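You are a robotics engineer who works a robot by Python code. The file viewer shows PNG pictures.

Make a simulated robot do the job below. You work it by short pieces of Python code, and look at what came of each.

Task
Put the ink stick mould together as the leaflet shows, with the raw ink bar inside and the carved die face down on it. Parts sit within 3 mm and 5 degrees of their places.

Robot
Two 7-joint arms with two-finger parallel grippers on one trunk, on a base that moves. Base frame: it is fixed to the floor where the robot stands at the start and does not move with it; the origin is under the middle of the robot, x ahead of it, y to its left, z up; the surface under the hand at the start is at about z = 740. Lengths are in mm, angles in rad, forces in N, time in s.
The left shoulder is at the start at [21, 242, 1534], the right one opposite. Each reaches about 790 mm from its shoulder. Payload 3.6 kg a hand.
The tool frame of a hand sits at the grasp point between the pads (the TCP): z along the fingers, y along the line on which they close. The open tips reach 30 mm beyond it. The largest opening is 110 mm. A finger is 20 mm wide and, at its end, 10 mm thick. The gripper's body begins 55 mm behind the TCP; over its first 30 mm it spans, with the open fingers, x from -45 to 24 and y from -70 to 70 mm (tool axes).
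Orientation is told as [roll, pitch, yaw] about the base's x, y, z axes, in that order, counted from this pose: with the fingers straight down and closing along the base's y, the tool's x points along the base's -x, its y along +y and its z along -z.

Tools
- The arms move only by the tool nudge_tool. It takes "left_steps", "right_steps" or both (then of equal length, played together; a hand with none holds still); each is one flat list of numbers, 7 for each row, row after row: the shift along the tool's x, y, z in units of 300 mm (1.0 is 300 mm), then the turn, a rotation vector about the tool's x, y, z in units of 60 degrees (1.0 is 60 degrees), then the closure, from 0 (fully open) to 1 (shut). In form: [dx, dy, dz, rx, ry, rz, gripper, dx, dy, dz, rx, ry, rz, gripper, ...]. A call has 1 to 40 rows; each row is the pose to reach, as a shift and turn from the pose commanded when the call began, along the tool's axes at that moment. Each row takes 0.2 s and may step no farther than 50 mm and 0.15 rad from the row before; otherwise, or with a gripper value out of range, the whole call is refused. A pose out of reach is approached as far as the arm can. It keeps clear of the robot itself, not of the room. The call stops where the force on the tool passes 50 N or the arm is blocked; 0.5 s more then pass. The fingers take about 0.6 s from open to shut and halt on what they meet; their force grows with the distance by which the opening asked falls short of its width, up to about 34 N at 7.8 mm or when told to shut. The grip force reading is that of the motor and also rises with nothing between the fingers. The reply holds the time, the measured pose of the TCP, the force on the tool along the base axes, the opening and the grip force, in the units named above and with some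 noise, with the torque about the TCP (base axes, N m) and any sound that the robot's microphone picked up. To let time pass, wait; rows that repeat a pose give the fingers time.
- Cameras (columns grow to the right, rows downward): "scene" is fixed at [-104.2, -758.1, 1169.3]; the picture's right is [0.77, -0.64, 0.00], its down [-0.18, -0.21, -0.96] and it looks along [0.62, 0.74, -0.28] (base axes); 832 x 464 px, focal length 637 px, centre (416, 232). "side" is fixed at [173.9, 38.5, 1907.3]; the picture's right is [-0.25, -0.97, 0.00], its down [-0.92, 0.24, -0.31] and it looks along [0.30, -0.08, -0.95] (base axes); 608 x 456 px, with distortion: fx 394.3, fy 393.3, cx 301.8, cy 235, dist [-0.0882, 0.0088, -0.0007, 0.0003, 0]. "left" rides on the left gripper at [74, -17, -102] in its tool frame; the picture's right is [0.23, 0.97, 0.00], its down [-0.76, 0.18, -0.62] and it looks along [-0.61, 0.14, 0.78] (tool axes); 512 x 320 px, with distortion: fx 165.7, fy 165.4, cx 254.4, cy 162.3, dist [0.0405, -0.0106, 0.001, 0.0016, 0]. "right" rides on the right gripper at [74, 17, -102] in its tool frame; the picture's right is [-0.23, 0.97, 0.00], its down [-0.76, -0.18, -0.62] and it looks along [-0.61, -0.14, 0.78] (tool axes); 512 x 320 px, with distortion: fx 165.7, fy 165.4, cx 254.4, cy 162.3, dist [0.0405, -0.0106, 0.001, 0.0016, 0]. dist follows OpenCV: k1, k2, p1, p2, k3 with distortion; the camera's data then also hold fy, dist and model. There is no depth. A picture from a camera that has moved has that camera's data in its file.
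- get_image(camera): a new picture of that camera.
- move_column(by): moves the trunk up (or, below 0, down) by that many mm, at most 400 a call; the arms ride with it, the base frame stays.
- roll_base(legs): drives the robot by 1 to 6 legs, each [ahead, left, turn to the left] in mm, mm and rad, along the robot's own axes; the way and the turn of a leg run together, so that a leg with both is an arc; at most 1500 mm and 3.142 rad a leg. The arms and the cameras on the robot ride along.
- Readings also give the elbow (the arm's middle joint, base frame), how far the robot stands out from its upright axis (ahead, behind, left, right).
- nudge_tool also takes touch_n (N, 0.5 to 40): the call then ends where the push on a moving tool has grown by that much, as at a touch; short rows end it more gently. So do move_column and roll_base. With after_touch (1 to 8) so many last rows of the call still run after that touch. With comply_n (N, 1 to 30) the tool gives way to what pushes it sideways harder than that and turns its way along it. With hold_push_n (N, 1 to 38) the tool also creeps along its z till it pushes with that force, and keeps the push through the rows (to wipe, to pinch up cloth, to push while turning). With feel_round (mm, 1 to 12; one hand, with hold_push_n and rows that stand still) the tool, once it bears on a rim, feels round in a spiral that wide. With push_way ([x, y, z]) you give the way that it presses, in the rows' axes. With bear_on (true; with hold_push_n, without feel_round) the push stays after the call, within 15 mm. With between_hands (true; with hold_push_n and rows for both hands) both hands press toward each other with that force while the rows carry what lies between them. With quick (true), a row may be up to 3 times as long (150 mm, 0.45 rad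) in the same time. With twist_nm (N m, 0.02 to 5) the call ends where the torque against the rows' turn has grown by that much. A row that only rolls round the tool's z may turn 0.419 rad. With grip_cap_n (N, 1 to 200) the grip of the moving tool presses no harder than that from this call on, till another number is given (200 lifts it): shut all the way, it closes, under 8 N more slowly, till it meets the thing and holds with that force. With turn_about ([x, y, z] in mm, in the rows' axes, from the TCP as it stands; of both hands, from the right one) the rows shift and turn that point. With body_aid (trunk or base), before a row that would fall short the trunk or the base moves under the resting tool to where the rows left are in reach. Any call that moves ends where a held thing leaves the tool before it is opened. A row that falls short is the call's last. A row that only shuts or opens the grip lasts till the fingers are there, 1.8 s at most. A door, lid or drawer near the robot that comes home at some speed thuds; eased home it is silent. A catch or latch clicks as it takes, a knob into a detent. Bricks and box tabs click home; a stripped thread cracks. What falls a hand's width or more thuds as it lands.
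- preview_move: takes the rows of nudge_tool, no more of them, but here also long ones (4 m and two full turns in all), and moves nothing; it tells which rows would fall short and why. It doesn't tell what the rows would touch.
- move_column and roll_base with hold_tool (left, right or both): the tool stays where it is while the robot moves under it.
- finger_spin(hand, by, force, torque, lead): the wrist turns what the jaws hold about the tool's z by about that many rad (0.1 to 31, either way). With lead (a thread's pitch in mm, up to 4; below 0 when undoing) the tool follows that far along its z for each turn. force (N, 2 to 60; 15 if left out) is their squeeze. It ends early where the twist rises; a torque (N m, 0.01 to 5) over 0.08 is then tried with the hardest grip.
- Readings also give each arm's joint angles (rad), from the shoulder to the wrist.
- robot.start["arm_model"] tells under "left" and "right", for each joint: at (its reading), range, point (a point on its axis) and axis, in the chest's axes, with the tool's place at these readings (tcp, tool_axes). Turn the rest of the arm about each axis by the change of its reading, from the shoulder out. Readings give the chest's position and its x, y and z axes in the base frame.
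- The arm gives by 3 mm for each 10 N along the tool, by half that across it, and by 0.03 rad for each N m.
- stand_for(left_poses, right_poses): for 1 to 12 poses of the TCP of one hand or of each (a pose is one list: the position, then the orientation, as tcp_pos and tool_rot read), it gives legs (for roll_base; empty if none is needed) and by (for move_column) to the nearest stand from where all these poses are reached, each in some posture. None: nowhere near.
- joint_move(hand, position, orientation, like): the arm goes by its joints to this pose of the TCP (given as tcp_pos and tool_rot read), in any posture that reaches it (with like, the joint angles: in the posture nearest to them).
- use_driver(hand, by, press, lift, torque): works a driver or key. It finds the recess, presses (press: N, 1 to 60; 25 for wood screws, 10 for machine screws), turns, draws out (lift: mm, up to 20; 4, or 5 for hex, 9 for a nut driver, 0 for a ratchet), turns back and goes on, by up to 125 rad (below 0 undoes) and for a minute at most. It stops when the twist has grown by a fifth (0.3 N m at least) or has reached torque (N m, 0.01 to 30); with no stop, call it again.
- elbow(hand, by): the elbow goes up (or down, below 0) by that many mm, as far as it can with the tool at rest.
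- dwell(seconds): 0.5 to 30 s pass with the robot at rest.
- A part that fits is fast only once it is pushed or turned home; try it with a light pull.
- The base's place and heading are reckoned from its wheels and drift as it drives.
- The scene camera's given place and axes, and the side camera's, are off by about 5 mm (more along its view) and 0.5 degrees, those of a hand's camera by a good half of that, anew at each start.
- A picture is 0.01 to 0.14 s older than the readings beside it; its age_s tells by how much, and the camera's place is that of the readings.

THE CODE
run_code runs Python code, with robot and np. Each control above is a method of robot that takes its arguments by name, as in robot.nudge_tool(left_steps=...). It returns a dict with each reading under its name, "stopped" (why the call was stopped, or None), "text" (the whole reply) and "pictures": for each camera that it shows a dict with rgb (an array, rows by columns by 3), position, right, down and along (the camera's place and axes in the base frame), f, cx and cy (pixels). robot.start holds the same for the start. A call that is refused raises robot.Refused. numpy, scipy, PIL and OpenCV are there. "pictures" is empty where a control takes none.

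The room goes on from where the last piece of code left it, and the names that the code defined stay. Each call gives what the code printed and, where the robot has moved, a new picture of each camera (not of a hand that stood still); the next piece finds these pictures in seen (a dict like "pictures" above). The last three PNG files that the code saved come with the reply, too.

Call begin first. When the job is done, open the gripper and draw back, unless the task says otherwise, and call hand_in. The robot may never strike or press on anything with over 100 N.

Request:
begin()

```text
The code runs in /workdir/runs/start0.
time: 0.0
left_tcp_pos: [392.7, 512.2, 1109.9]
left_tool_rot: [0.0, 0.0, 0.001]
left_contact_force: [0.4, 0.0, -0.5]
left_torque: [0.01, 0.03, 0.0]
left_gripper_width: 110.0
left_gripper_force: 0.1
left_joint angles: [0.293, 0.515, 0.246, 1.288, 1.134, -2.126, 0.38]
left_elbow: [124.9, 400.8, 1287.7]
right_tcp_pos: [397.2, -185.8, 1090.1]
right_tool_rot: [0.0, 0.0, 0.001]
right_contact_force: [0.2, 0.2, -0.4]
right_torque: [0.0, 0.02, 0.0]
right_gripper_width: 110.1
right_gripper_force: 0.1
right_joint angles: [1.307, 0.583, -2.046, 1.618, -2.185, 1.145, -2.271]
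right_elbow: [283.4, -393.9, 1448.1]
trunk travel left (down, up): [-647.0, 116.0]
robot x, y, heading: [3.1, -1.4, 0.002]
stands out: [456.0, 286.0, 582.0, 468.0]
chest position: [2.1, 0.5, 1534.4]
chest axes: [[1.0, 0.0, -0.0035], [0.0, 1.0, -0.0001], [0.0035, 0.0001, 1.0]]
at 0 s; pictures: scene, right, left, side
```

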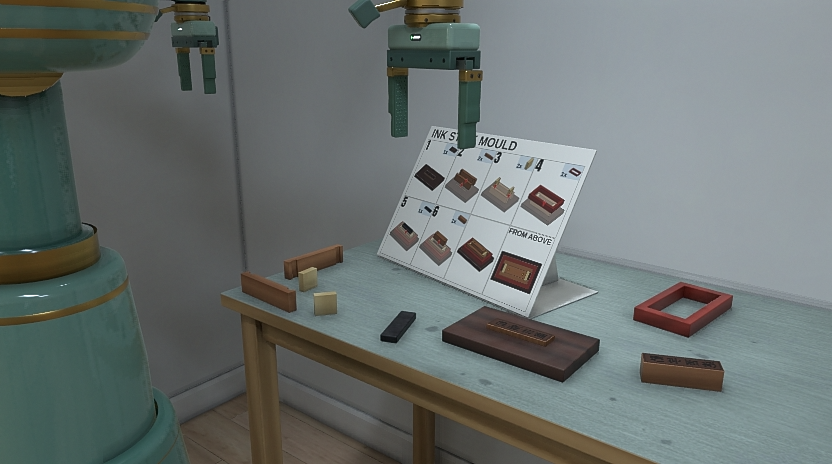

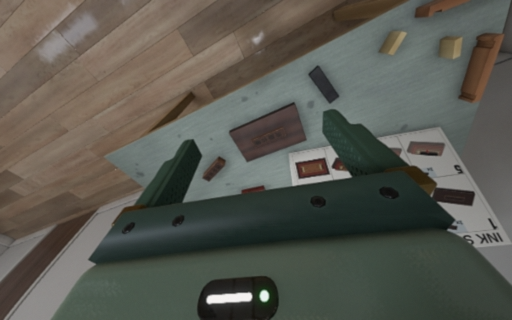

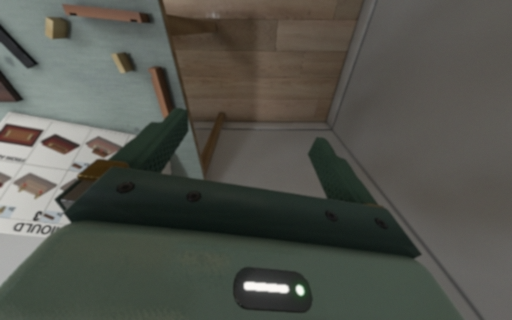

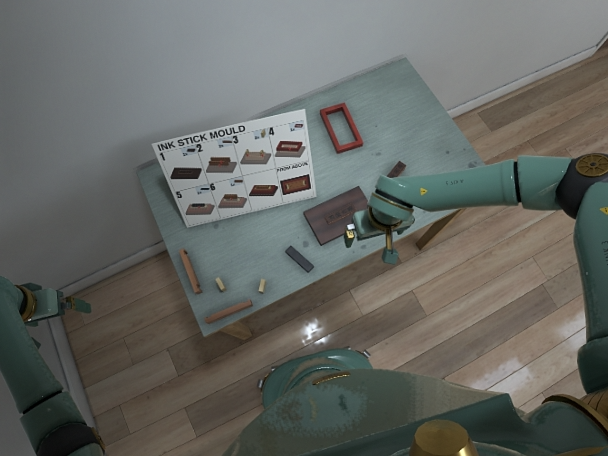

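```python
from PIL import Image
import cv2, os
print(robot.start.keys())
P=robot.start['pictures']
for k,v in P.items():
    print(k,{a:(b.shape if a=='rgb' else b) for a,b in v.items()})
def crop(rgb,box,s,name):
    im=Image.fromarray(rgb).crop(box)
    im=im.resize((int(im.width*s),int(im.height*s)),Image.LANCZOS); im.save(name)
crop(P['scene']['rgb'],(370,115,610,325),5,'a.png')
crop(P['scene']['rgb'],(220,230,750,410),3,'b.png')
crop(P['side']['rgb'],(140,90,430,340),4,'c.png')
print(robot.start['arm_model'])
```

```text
dict_keys(['stopped', 'text', 'time', 'left_tcp_pos', 'left_tool_rot', 'left_contact_force', 'left_torque', 'left_gripper_width', 'left_gripper_force', 'left_joint angles', 'left_elbow', 'right_tcp_pos', 'right_tool_rot', 'right_contact_force', 'right_torque', 'right_gripper_width', 'right_gripper_force', 'right_joint angles', 'right_elbow', 'trunk travel left (down, up)', 'robot x, y, heading', 'stands out', 'chest position', 'chest axes', 'pictures', 'arm_model'])
scene {'position': array([-104.2, -758.1, 1169.3]), 'right': array([ 0.7679, -0.6406,  0.    ]), 'down': array([-0.1763, -0.2114, -0.9614]), 'along': array([ 0.6158,  0.7382, -0.2753]), 'f': 637.4, 'cx': 416.0, 'cy': 232.0, 'age_s': 0.073, 'rgb': (464, 832, 3)}
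right {'position': array([ 323.1, -169.1, 1191.9]), 'right': array([2.278e-01, 9.737e-01, 3.000e-04]), 'down': array([ 0.7616, -0.1784,  0.6231]), 'along': array([ 0.6068, -0.1417, -0.7822]), 'f': 165.7, 'cx': 254.4, 'cy': 162.3, 'fy': 165.4, 'dist': array([ 0.0405, -0.0106,  0.001 ,  0.0016,  0.    ]), 'model': 'radial', 'age_s': 0.032, 'rgb': (320, 512, 3)}
left {'position': array([ 318.5,  494.9, 1212.9]), 'right': array([-0.2275,  0.9738, -0.0013]), 'down': array([0.7615, 0.1787, 0.6231]), 'along': array([ 0.607 ,  0.1408, -0.7822]), 'f': 165.7, 'cx': 254.4, 'cy': 162.3, 'fy': 165.4, 'dist': array([ 0.0405, -0.0106,  0.001 ,  0.0016,  0.    ]), 'model': 'radial', 'age_s': 0.047, 'rgb': (320, 512, 3)}
side {'position': array([ 173.9,   38.5, 1907.3]), 'right': array([-0.2501, -0.9682,  0.    ]), 'down': array([-0.9211,  0.2379, -0.308 ]), 'along': array([ 0.2982, -0.077 , -0.9514]), 'f': 394.3, 'cx': 301.8, 'cy': 235.0, 'fy': 393.3, 'dist': array([-0.0882,  0.0088, -0.0007,  0.0003,  0.    ]), 'model': 'radial', 'age_s': 0.085, 'rgb': (456, 608, 3)}
{'left': {'at': [0.29234, 0.51522, 0.24592, 1.28893, 1.13534, -2.12511, 0.38066], 'range': [[-1.15192, 2.96706], [-0.40143, 2.56563], [-2.56563, 2.56563], [0.03491, 2.51327], [-2.86234, 2.86234], [-2.86234, 2.86234], [-3.00197, 3.00197]], 'point': [[19.4, 173.5, 0.3], [19.4, 241.6, 0.3], [42.9, 287.7, -77.7], [123.9, 401.5, -248.2], [209.2, 444.9, -261.1], [391.1, 511.6, -232.2], [391.3, 511.6, -287.2]], 'axis': [[0.0, -1.0, -0.0001], [0.9575, 0.0, 0.2886], [-0.2511, -0.4927, 0.8332], [0.371, -0.844, -0.3873], [-0.9286, -0.3405, -0.1474], [-0.3231, -0.804, 0.4993], [-0.0031, 0.0001, 1.0]], 'slides': [False, False, False, False, False, False, False], 'tcp': [391.7, 511.6, -422.2], 'tool_axes': [[-1.0, -0.0002, -0.0031], [-0.0002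, 1.0, -0.0002], [0.0031, -0.0001, -1.0]]}, 'right': {'at': [1.30673, 0.58329, -2.04587, 1.61844, -2.18568, 1.14563, -2.26998], 'range': [[-1.15192, 2.96706], [-0.40143, 2.56563], [-2.56563, 2.56563], [0.03491, 2.51327], [-2.86234, 2.86234], [-2.86234, 2.86234], [-3.00197, 3.00197]], 'point': [[19.4, -173.8, 0.2], [19.4, -241.9, 0.2], [94.9, -293.4, -20.1], [281.2, -392.0, -84.3], [334.1, -336.3, -142.8], [395.8, -186.0, -252.2], [396.0, -186.0, -307.2]], 'axis': [[0.0, -1.0, -0.0001], [-0.2607, 0.0001, -0.9654], [0.8058, -0.5507, -0.2176], [0.475, 0.3818, 0.7928], [0.3148, 0.7676, -0.5582], [-0.6611, 0.5573, -0.5023], [0.0034, 0.0002, -1.0]], 'slides': [False, False, False, False, False, False, False], 'tcp': [396.4, -185.9, -442.2], 'tool_axes': [[-1.0, -0.0001, -0.0034], [-0.0001, 1.0, 0.0002], [0.0034, 0.0002, -1.0]]}}
at 0 s; pictures: a.png, b.png, c.png
```

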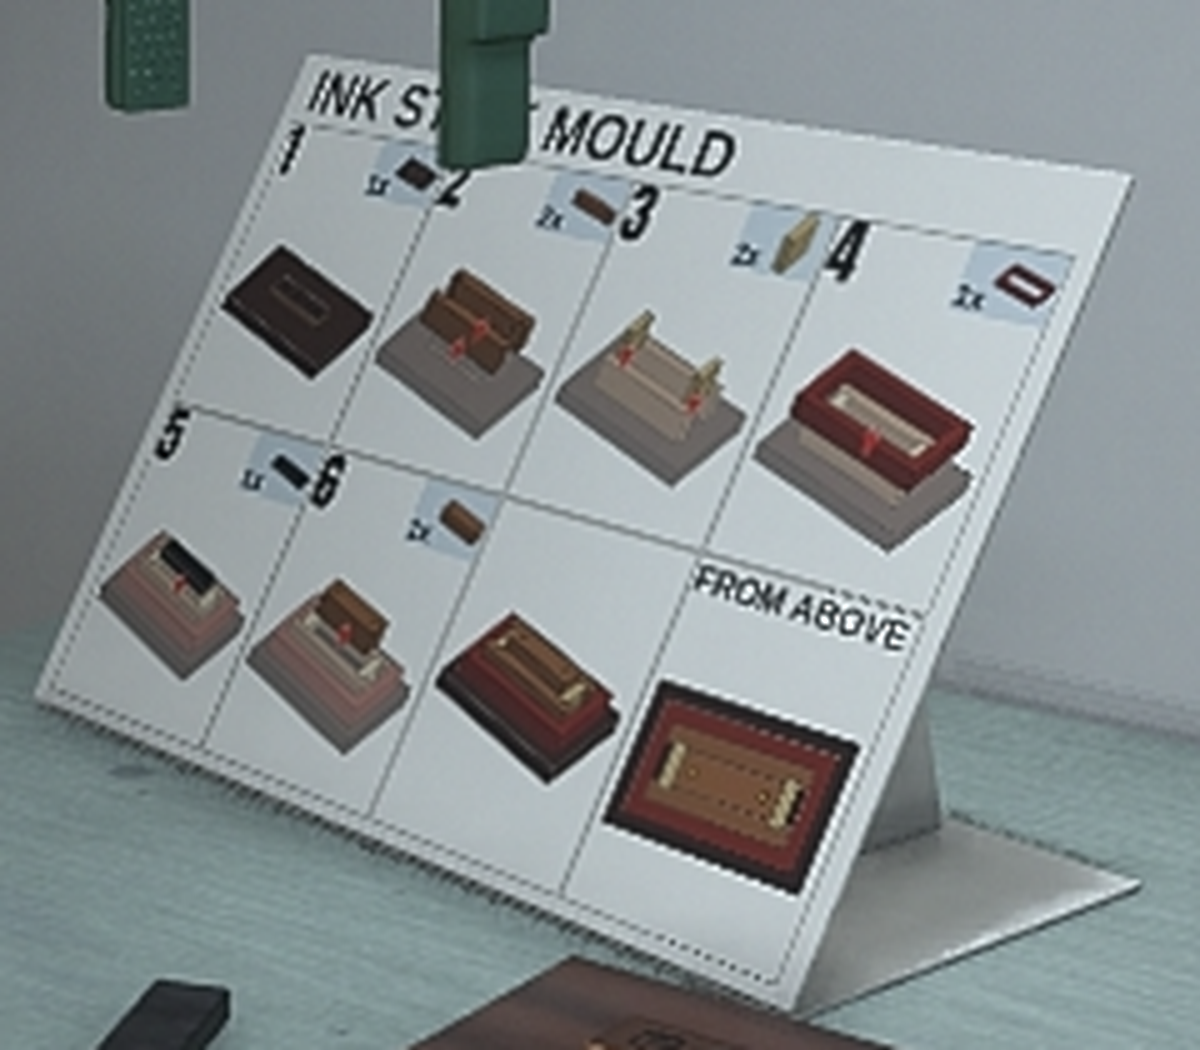

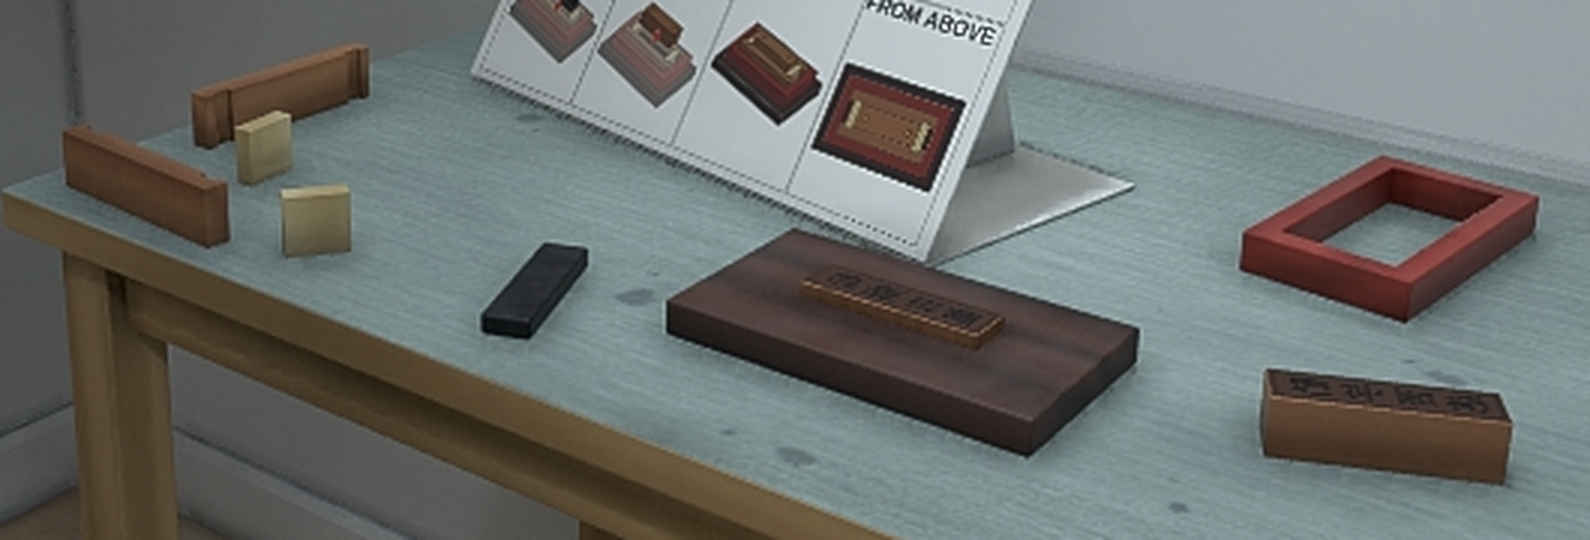

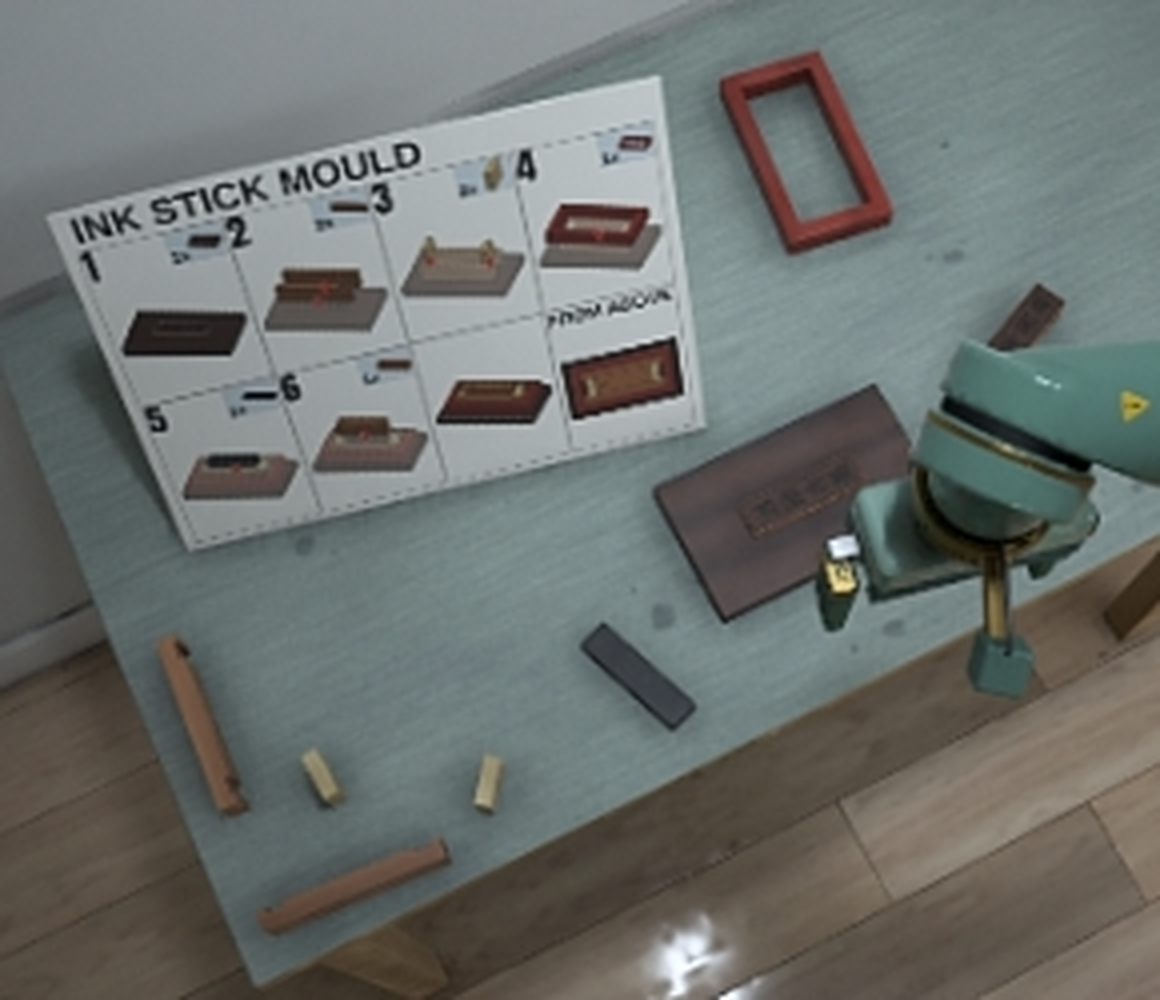

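```python
from scipy.spatial.transform import Rotation as Rot
np.set_printoptions(precision=2,suppress=True,linewidth=160)
def Kof(c): return np.array([[c['f'],0,c['cx']],[0,c.get('fy',c['f']),c['cy']],[0,0,1.]])
def Dof(c): return np.array(c.get('dist',np.zeros(5)),float)
def Rof(c): return np.array([c['right'],c['down'],c['along']],float)
def ray(c,uv):
    p=cv2.undistortPointsIter(np.array([[uv]],float),Kof(c),Dof(c),None,None,(3,50,1e-9))[0,0]
    d=Rof(c).T@np.array([p[0],p[1],1]); return d/np.linalg.norm(d)
def bp(c,uv,z):
    d=ray(c,uv); o=np.array(c['position'],float); return o+d*(z-o[2])/d[2]
def proj(c,X):
    X=np.atleast_2d(np.array(X,float)); Y=(X-c['position'])@Rof(c).T
    return cv2.projectPoints(Y,np.zeros(3),np.zeros(3),Kof(c),Dof(c))[0][:,0]
def tri(obs):
    A=np.zeros((3,3));b=np.zeros(3)
    for c,uv in obs:
        d=ray(c,uv);M=np.eye(3)-np.outer(d,d);A+=M;b+=M@np.array(c['position'])
    X=np.linalg.solve(A,b)
    return X,[float(np.linalg.norm(proj(c,X)[0]-uv)) for c,uv in obs]
sc=P['scene'];sd=P['side']
def s3(x,y): return (220+x/3-.5,230+y/3-.5)
def d4(x,y): return (140+x/4-.5,90+y/4-.5)
for n,a,b in [('base near-left',(667,303),(724,620)),('base far-left',(797,229),(655,492)),('base far-right',(1139,328),(875,385)),
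 ('frame nl',(1243,234),(790,252)),('frame nr',(1411,286),(892,212)),('frame fr',(1539,195),(818,52)),('frame fl',(1384,156),(720,82)),
 ('ink',(482,316),(673,729)),('ink',(531,321),(695,707)),('ink',(588,248),(603,623)),('ink',(541,243),(581,646)),
 ('table corner',(3,192),(257,985)),('leaflet bl',(472,76),(190,550)),('leaflet br',(925,262),(706,427)),
 ('die',(1501,393),(1040,284)),('die',(1511,420),(1063,300)),
 ('cheekA end',(70,129),(265,920)),('cheekA end',(220,182),(442,850)),('cheekB',(200,92),(228,803)),('cheekB',(362,45),(167,641)),('e1',(263,117),(320,773)),('e2',(316,189),(490,780))]:
    X,e=tri([(sc,s3(*a)),(sd,d4(*b))]);print(n,X,np.round(e,1))
print('leaflet tl',tri([(sc,(370+307/5,115+55/5)),(sd,d4(48,214))]))
print('leaflet tr',tri([(sc,(370+1133/5,115+175/5)),(sd,d4(660,76))]))
```

```text
base near-left [ 491.24 -102.65  760.57] [1.2 0.6]
base far-left [606.29 -79.19 761.84] [2.2 1.1]
base far-right [ 650.15 -271.65  760.13] [1.  0.4]
frame nl [ 784.42 -241.25  762.52] [2.9 1.4]
frame nr [ 798.41 -332.62  760.64] [1.1 0.5]
frame fr [ 966.63 -319.01  763.24] [1.9 0.8]
frame fl [ 958.51 -228.96  762.87] [2.2 1.1]
ink [419.88 -43.65 753.89] [0.7 0.3]
ink [433.18 -64.62 754.31] [1.6 0.8]
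ink [513.62 -13.45 755.04] [1.1 0.6]
ink [499.03   7.73 755.4 ] [0.5 0.2]
table corner [312.92 295.36 745.36] [0.8 0.5]
leaflet bl [654.5  285.05 749.61] [1.2 0.8]
leaflet br [ 653.81 -133.02  747.59] [1.  0.5]
die [ 698.75 -426.2   770.55] [0.7 0.2]
die [ 680.54 -439.84  769.28] [0.4 0.1]
cheekA end [350.3  273.49 783.21] [0. 0.]
cheekA end [371.9  139.26 782.99] [2.5 1.4]
cheekB [440.89 283.22 784.3 ] [1.1 0.7]
cheekB [575.14 305.96 782.96] [2.1 1.4]
e1 [445.88 213.92 785.02] [1.  0.6]
e2 [410.36  95.88 782.79] [0.8 0.4]
leaflet tl (array([ 805.04,  284.56, 1009.71]), [1.4478996714617087, 1.136604581405142])
leaflet tr (array([ 806.47, -133.93, 1006.25]), [1.8390124388229845, 1.0699341047172237])
at 0 s; pictures: none, as the robot has not moved
```

```python
for uv in [(257,985),(700,775),(1160,560),(0,345)]: print(bp(sd,d4(*uv),744))
for uv in [(484,163),(405,56)]: print(bp(sd,uv,744))
def T(f,**k):
    try:
        r=f(**k); print(r['text'] if isinstance(r,dict) and 'text' in r else r); return r
    except Exception as e: print('ERR',e)
r=T(robot.stand_for,right_poses=[[570,-187,790,0,0,0.2],[570,-187,900,0,0,0.2]])
print(r)
r=T(robot.stand_for,right_poses=[[570,-187,790,0,0,0.2],[877,-280,770,0,0,0.1],[660,-400,770,0,0,0]])
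r=T(robot.stand_for,left_poses=[[570,-187,790,0,0,-1.35],[360,206,790,0,0,-1.4],[508,295,790,0,0,0]])
r=T(robot.stand_for,right_poses=[[570,-187,790,0,0,1.79],[360,206,790,0,0,1.7],[508,295,790,0,0,0]])
```

```text
[311.83 296.13 744.  ]
[381.98 -54.39 744.  ]
[ 455.67 -448.84  744.  ]
[873.8  414.34 744.  ]
[ 632.38 -714.63  744.  ]
[1124.97 -605.78  744.  ]
legs: []
by: -500.0
{'stopped': None, 'text': 'legs: []\nby: -500.0', 'legs': [], 'by': -500.0, 'pictures': {}}
legs: [[225.0, -150.0, 0.0], [0.0, 0.0, 0.524]]
by: -400.0
legs: [[225.0, -150.0, 0.0]]
by: -300.0
legs: [[75.0, 225.0, 0.0]]
by: -400.0
at 0 s; pictures: scene, side
```

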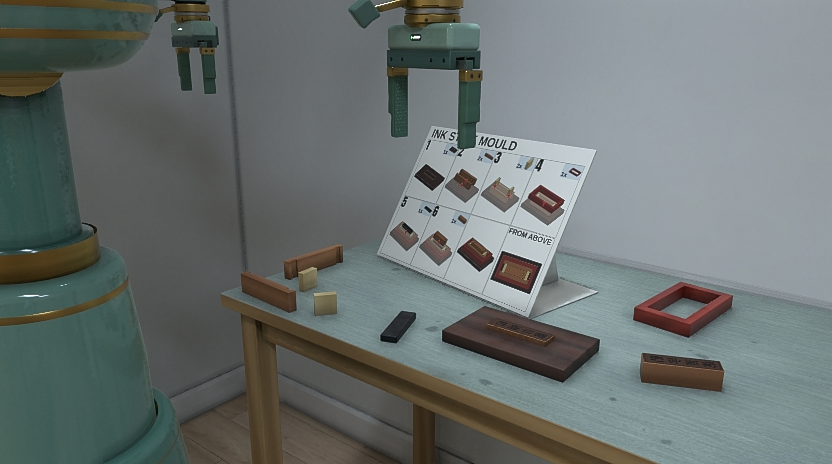

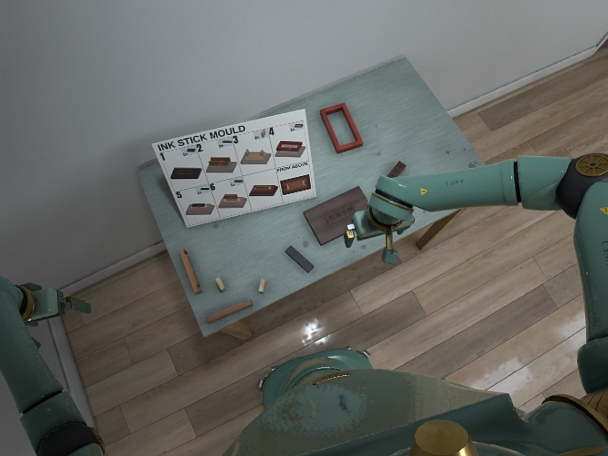

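```python
R0=np.diag([-1.,1,-1])
def Rrpy(rpy): return Rot.from_euler('xyz',rpy).as_matrix()@R0
def rpyR(R): return Rot.from_matrix(R@R0.T).as_euler('xyz')
S=dict(robot.start)
def upd(r):
    for k,v in r.items():
        if k not in('pictures',): S[k]=v
    return r
def brief(r,h=None):
    hs=[h] if h else ['left','right']
    for a in hs:
        if a+'_tcp_pos' in r:
            print(a,'pos',r[a+'_tcp_pos'],'rot',r[a+'_tool_rot'],'F',r[a+'_contact_force'],'Tq',r[a+'_torque'],'w',r[a+'_gripper_width'],'gf',r[a+'_gripper_force'])
    if r.get('stopped'): print('STOPPED',r['stopped'])
r=upd(robot.roll_base(legs=[[160,-190,0],[0,0,0.19]]))
print(r['text'])
```

```text
time: 3.3
left_tcp_pos: [442.4, 389.0, 1110.8]
left_tool_rot: [0.0, 0.002, 0.202]
left_contact_force: [0.6, -0.8, 0.2]
left_torque: [0.01, -0.01, -0.01]
left_gripper_width: 110.0
left_gripper_force: 0.1
left_joint angles: [0.293, 0.515, 0.246, 1.29, 1.136, -2.126, 0.382]
left_elbow: [202.8, 228.3, 1285.5]
right_tcp_pos: [587.5, -293.3, 1091.2]
right_tool_rot: [-0.001, 0.002, 0.2]
right_contact_force: [0.2, -0.8, 0.4]
right_torque: [0.0, 0.0, 0.05]
right_gripper_width: 110.1
right_gripper_force: 0.1
right_joint angles: [1.307, 0.583, -2.046, 1.616, -2.185, 1.147, -2.271]
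right_elbow: [516.7, -516.8, 1449.4]
trunk travel left (down, up): [-647.0, 116.0]
robot x, y, heading: [161.1, -194.2, 0.204]
stands out: [457.0, 304.0, 581.0, 469.0]
chest position: [161.2, -191.6, 1534.2]
chest axes: [[0.9798, 0.2001, -0.0037], [-0.2001, 0.9798, 0.0004], [0.0037, 0.0004, 1.0]]
at 3 s; pictures: scene, right, left, side
```

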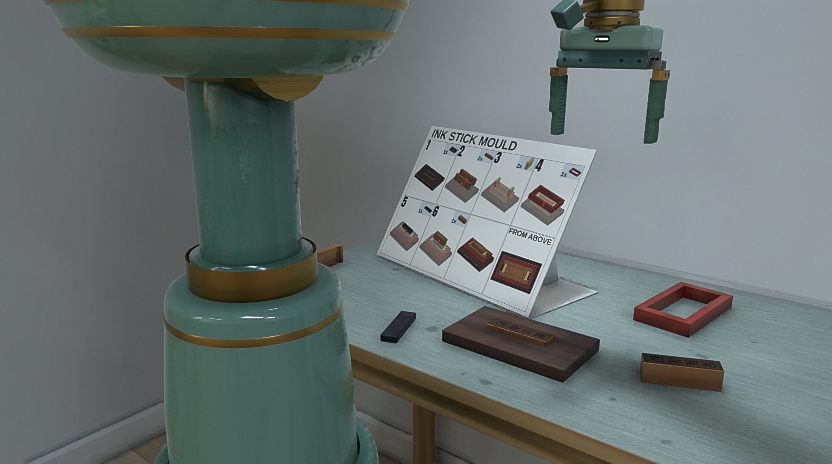

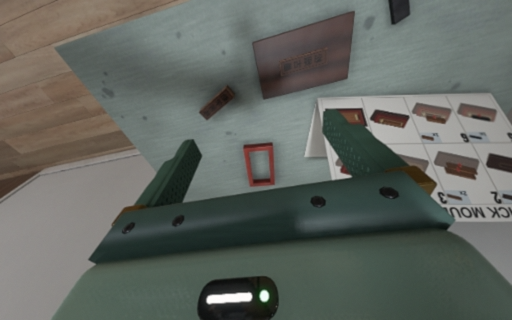

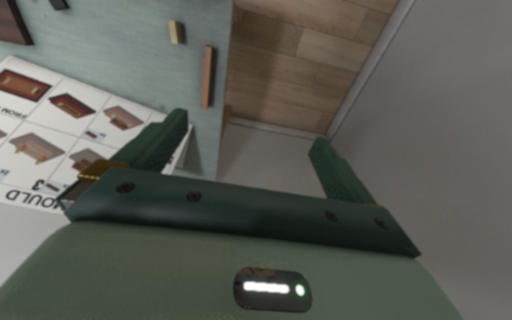

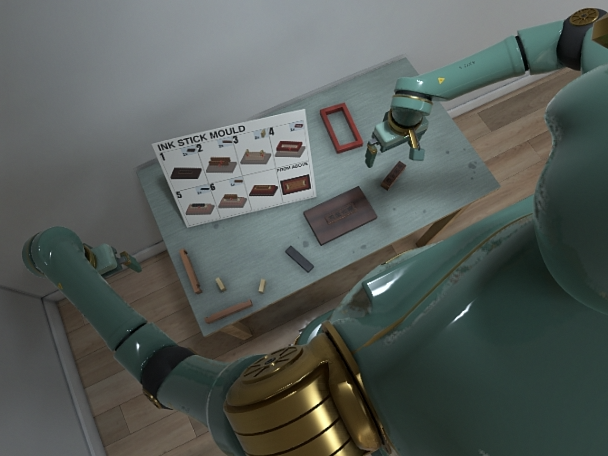

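```python
r=upd(robot.move_column(by=-140)); brief(r)
r=upd(robot.move_column(by=-200,hold_tool='both')); print(r['text'])
G={'left':0.0,'right':0.0}
def pose(h): return np.array(S[h+'_tcp_pos'],float),Rrpy(S[h+'_tool_rot'])
def mkrows(h,targets,step=35,astep=0.12,hold=0,start=None):
    # targets: list of (pos,R,grip); absolute, relative to the measured pose
    p0,Q0=start if start is not None else pose(h)
    rows=[];pp,Qp=p0,Q0;gp=G[h]
    for p,Q,g in targets:
        p=pp if p is None else np.array(p,float); Q=Qp if Q is None else Q; g=gp if g is None else g
        rv=Rot.from_matrix(Qp.T@Q).as_rotvec()
        n=max(1,int(np.ceil(np.linalg.norm(p-pp)/step)),int(np.ceil(np.linalg.norm(rv)/astep)))
        for i in range(1,n+1):
            t=i/n; pi=pp+(p-pp)*t; Qi=Qp@Rot.from_rotvec(rv*t).as_matrix()
            rows.append(list(Q0.T@(pi-p0)/300)+list(Rot.from_matrix(Q0.T@Qi).as_rotvec()/(np.pi/3))+[g])
        pp,Qp,gp=p,Q,g
    rows+= [rows[-1]]*hold
    return rows
def flat(rows): return [float(x) for r_ in rows for x in r_]
LAST={}
def nudge(h,rows,show=True,**k):
    r=upd(robot.nudge_tool(**{h+'_steps':flat(rows)},**k)); G[h]=rows[-1][6]
    LAST.update(r['pictures'])
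    if show or r.get('stopped'): brief(r,h)
    return r
def goto(h,p=None,Q=None,g=None,step=35,astep=0.12,hold=0,show=True,**k):
    if Q is not None and np.shape(Q)==(3,): Q=Rrpy(Q)
    return nudge(h,mkrows(h,[(p,Q,g)],step,astep,hold),show,**k)
def prev(h,targets):
    tg=[(p,(Rrpy(Q) if Q is not None and np.shape(Q)==(3,) else Q),None) for p,Q in targets]
    rows=mkrows(h,tg,step=80,astep=0.3)
    r=robot.preview_move(**{h+'_steps':flat(rows)}); print(len(rows),'rows:',r['text']); return r
def pic(c): return robot.get_image(camera=c)['pictures'][c]
```

```text
left pos [442.0, 388.2, 971.2] rot [0.0, 0.002, 0.201] F [0.6, 0.5, -0.1] Tq [0.03, 0.0, -0.01] w 110.0 gf 0.0
right pos [587.8, -294.3, 950.6] rot [-0.001, 0.0, 0.2] F [-0.9, -0.2, 0.6] Tq [-0.02, 0.0, -0.02] w 110.1 gf 0.1
time: 9.1
left_tcp_pos: [442.2, 388.2, 970.8]
left_tool_rot: [0.0, 0.0, 0.201]
left_contact_force: [-0.1, -0.5, -0.8]
left_torque: [0.01, -0.02, -0.01]
left_gripper_width: 110.0
left_gripper_force: 0.1
left_joint angles: [0.276, 1.178, 0.108, 1.791, 2.149, -2.414, 1.091]
left_elbow: [167.3, 352.5, 1079.2]
right_tcp_pos: [587.3, -294.6, 950.6]
right_tool_rot: [-0.001, 0.0, 0.2]
right_contact_force: [-0.4, -0.6, 0.3]
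right_torque: [0.02, 0.02, -0.01]
right_gripper_width: 110.1
right_gripper_force: 0.0
right_joint angles: [1.941, 0.785, -2.023, 2.159, -2.019, 1.475, -2.229]
right_elbow: [548.5, -564.6, 1235.7]
trunk travel left (down, up): [-307.0, 456.0]
robot x, y, heading: [161.1, -194.1, 0.204]
stands out: [456.0, 304.0, 598.0, 516.0]
chest position: [210.3, -180.6, 1195.6]
chest axes: [[0.9703, 0.1974, -0.1399], [-0.1994, 0.9799, -0.0001], [0.1371, 0.028, 0.9902]]
at 9 s; pictures: scene, right, left, side
```

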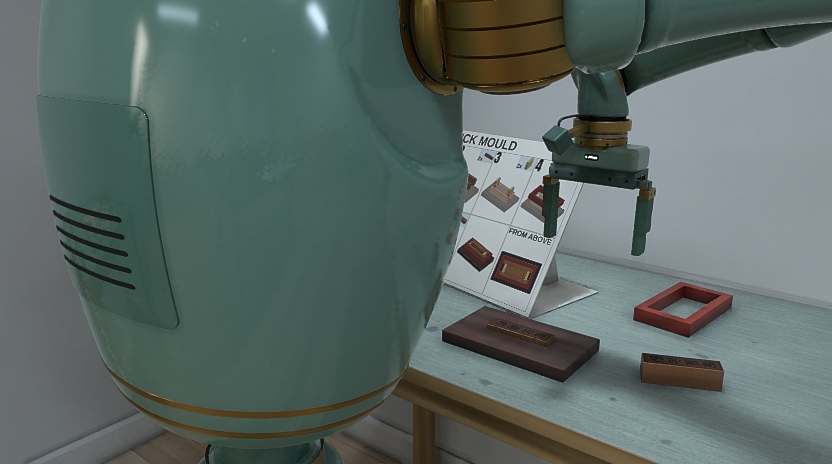

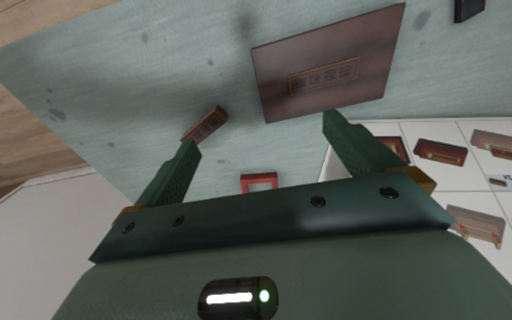

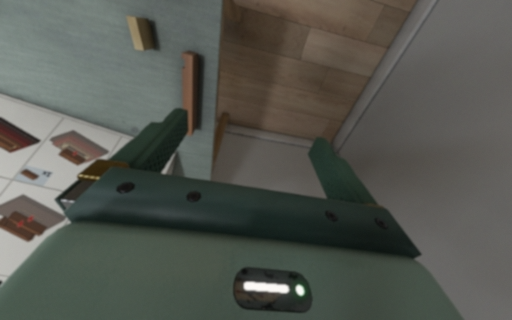

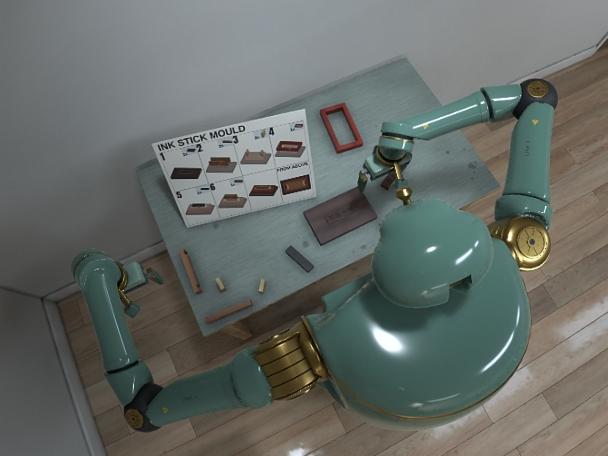

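```python
prev('right',[([600,-200,940],[0,-0.6,0.2]),([590,-50,885],[0,-0.7,0.1])])
prev('left',[([500,250,960],[0,-0.4,0.1]),([610,150,910],[0,-0.7,-0.1])])
```

```text
6 rows: every row is in reach
4 rows: every row is in reach
at 9 s; pictures: scene, side
```

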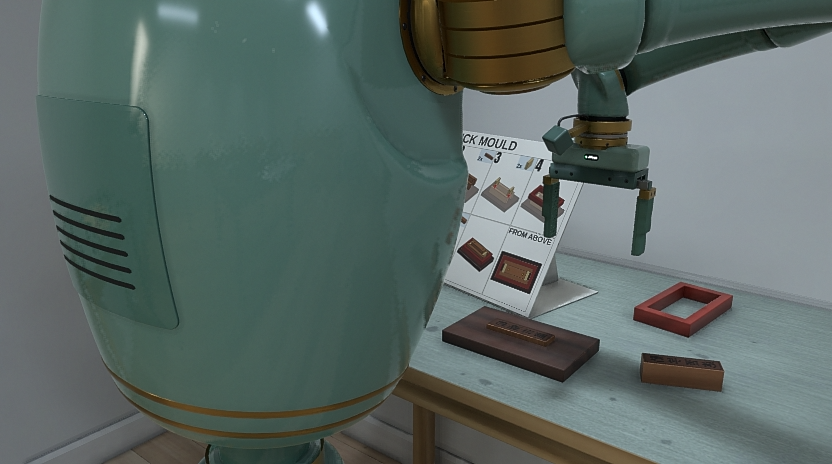

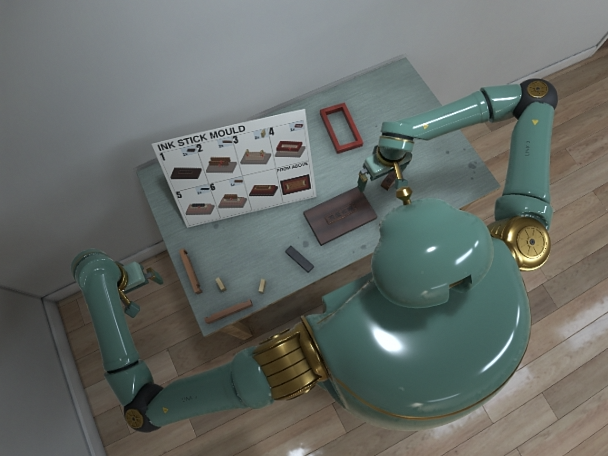

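```python
r=nudge('right',mkrows('right',[([600,-200,940],Rrpy([0,-0.6,0.2]),None),([630,-50,865],Rrpy([0,-0.6,0.05]),None)]))
def avgpic(c,n=5):
    ps=[pic(c) for _ in range(n)]
    o=dict(ps[-1]); o['rgb']=np.mean([p['rgb'].astype(float) for p in ps],0)
    for k in('position','right','down','along'): o[k]=np.mean([p[k] for p in ps],0)
    return o
def rect(c,o,ex,ey,W,H,s,name=None,gain=1.0):
    # plane picture: o top-left corner, ex to the right, ey downward, W x H mm, s px per mm
    xs,ys=np.meshgrid((np.arange(int(W*s))+.5)/s,(np.arange(int(H*s))+.5)/s)
    X=np.array(o)+xs[...,None]*np.array(ex)+ys[...,None]*np.array(ey)
    Y=(X-c['position'])@Rof(c).T
    x=Y[...,0]/Y[...,2];y=Y[...,1]/Y[...,2];k1,k2,p1,p2,k3=Dof(c);r2=x*x+y*y
    f=1+k1*r2+k2*r2**2
    u=(x*f+2*p1*x*y+p2*(r2+2*x*x))*c['f']+c['cx'];v=(y*f+p1*(r2+2*y*y)+2*p2*x*y)*c.get('fy',c['f'])+c['cy']
    bad=(Y[...,2]<=0)|(r2>5)
    u[bad]=-10
    im=cv2.remap(np.asarray(c['rgb'],np.float32),u.astype(np.float32),v.astype(np.float32),cv2.INTER_CUBIC)
    im=np.clip(im*gain,0,255).astype(np.uint8)
    if name: Image.fromarray(im).save(name)
    return im
c=avgpic('right')
_=rect(c,[806,290,1008],[0,-1,0],[-0.505,0,-0.863],440,310,3.2,'a.png',1.3)
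```

```text
right pos [628.8, -47.3, 863.5] rot [-0.005, -0.599, 0.051] F [0.1, 0.1, 0.6] Tq [0.03, 0.02, 0.04] w 110.1 gf 0.0
at 12 s; pictures: scene, right, side, a.png
```

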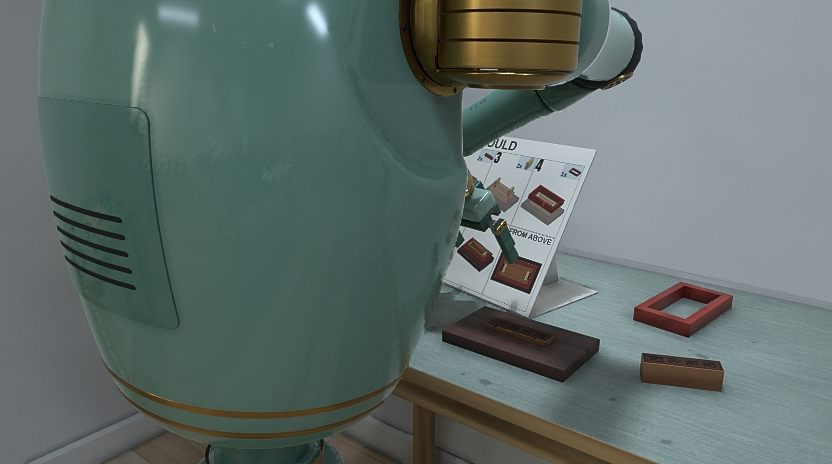

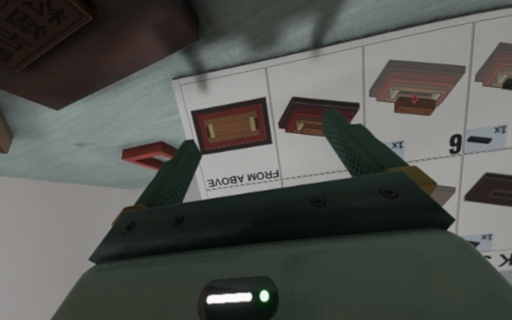

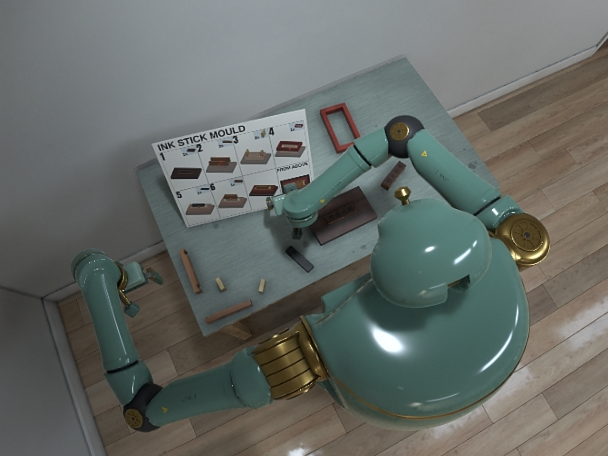

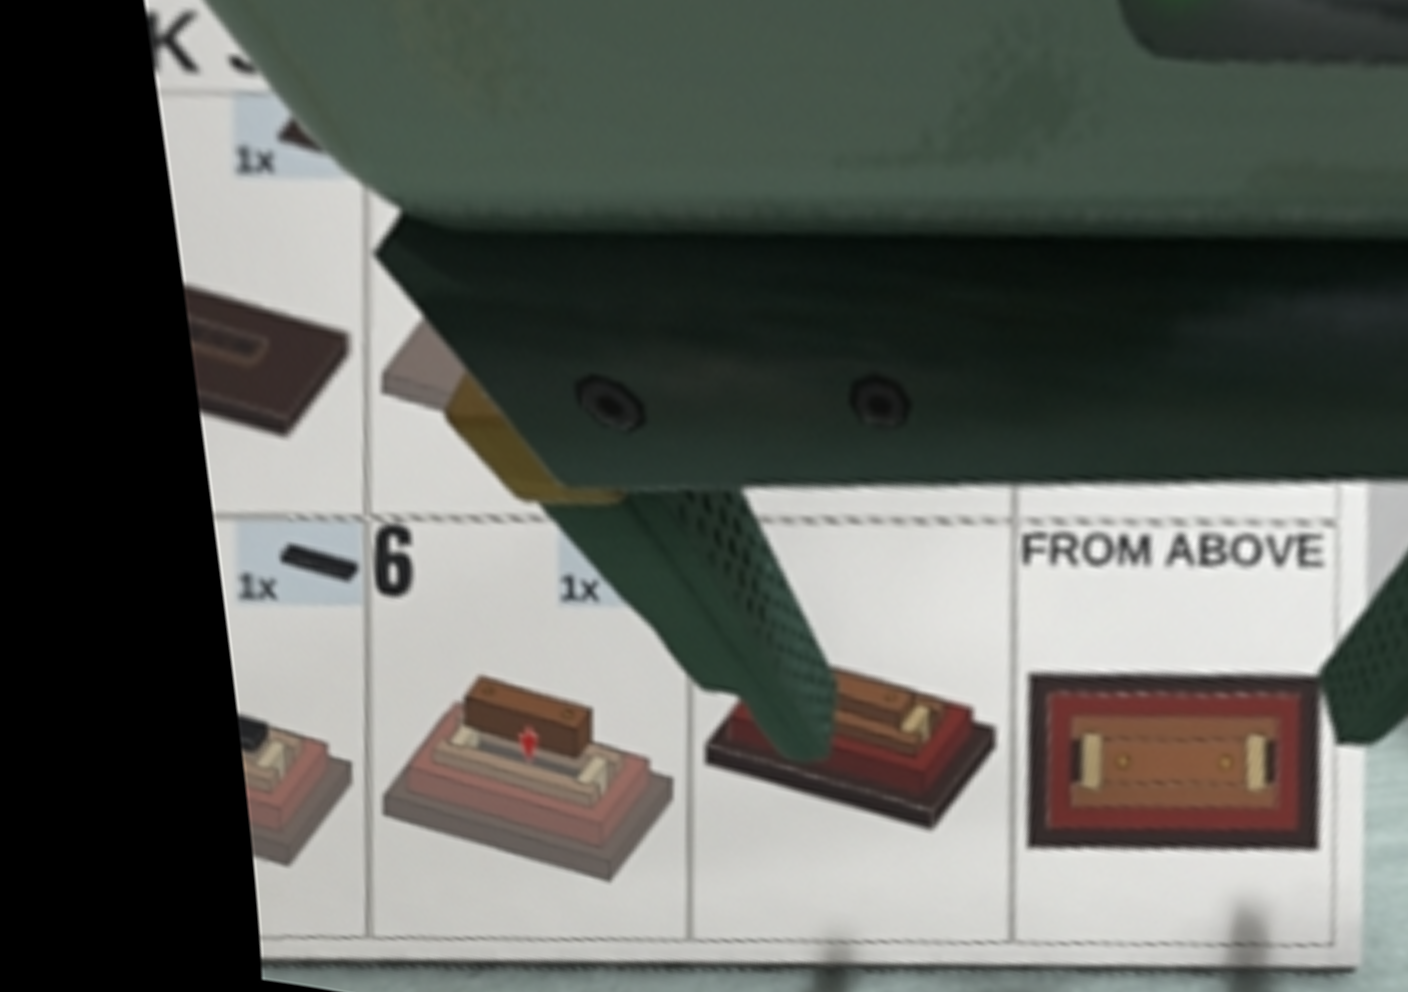

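```python
goto('right',[640,40,855],[0,-0.65,0.05])
c=avgpic('right')
_=rect(c,[806-0.505*150,290,1008-0.863*150],[0,-1,0],[-0.505,0,-0.863],440,160,3.6,'a.png',1.3)
goto('right',[690,10,955],[0,-0.65,0.05])
c=avgpic('right')
_=rect(c,[806-0.505*20,290,1008-0.863*20],[0,-1,0],[-0.505,0,-0.863],440,160,3.6,'b.png',1.3)
goto('right',[690,90,955],[0,-0.65,0.05])
c=avgpic('right')
_=rect(c,[806-0.505*20,290,1008-0.863*20],[0,-1,0],[-0.505,0,-0.863],440,160,3.6,'c.png',1.3)
```

```text
right pos [639.8, 38.2, 855.6] rot [0.007, -0.644, 0.048] F [0.2, 0.2, 0.4] Tq [-0.01, 0.01, 0.0] w 110.1 gf 0.0
right pos [689.2, 10.5, 956.7] rot [0.002, -0.653, 0.054] F [0.4, 0.6, 0.2] Tq [-0.03, -0.01, 0.0] w 110.1 gf 0.0
right pos [689.6, 74.7, 954.6] rot [0.0, -0.653, 0.053] F [-0.3, 0.3, -0.9] Tq [0.0, 0.03, 0.0] w 110.1 gf 0.0
at 16 s; pictures: scene, right, side, a.png, b.png, c.png
```

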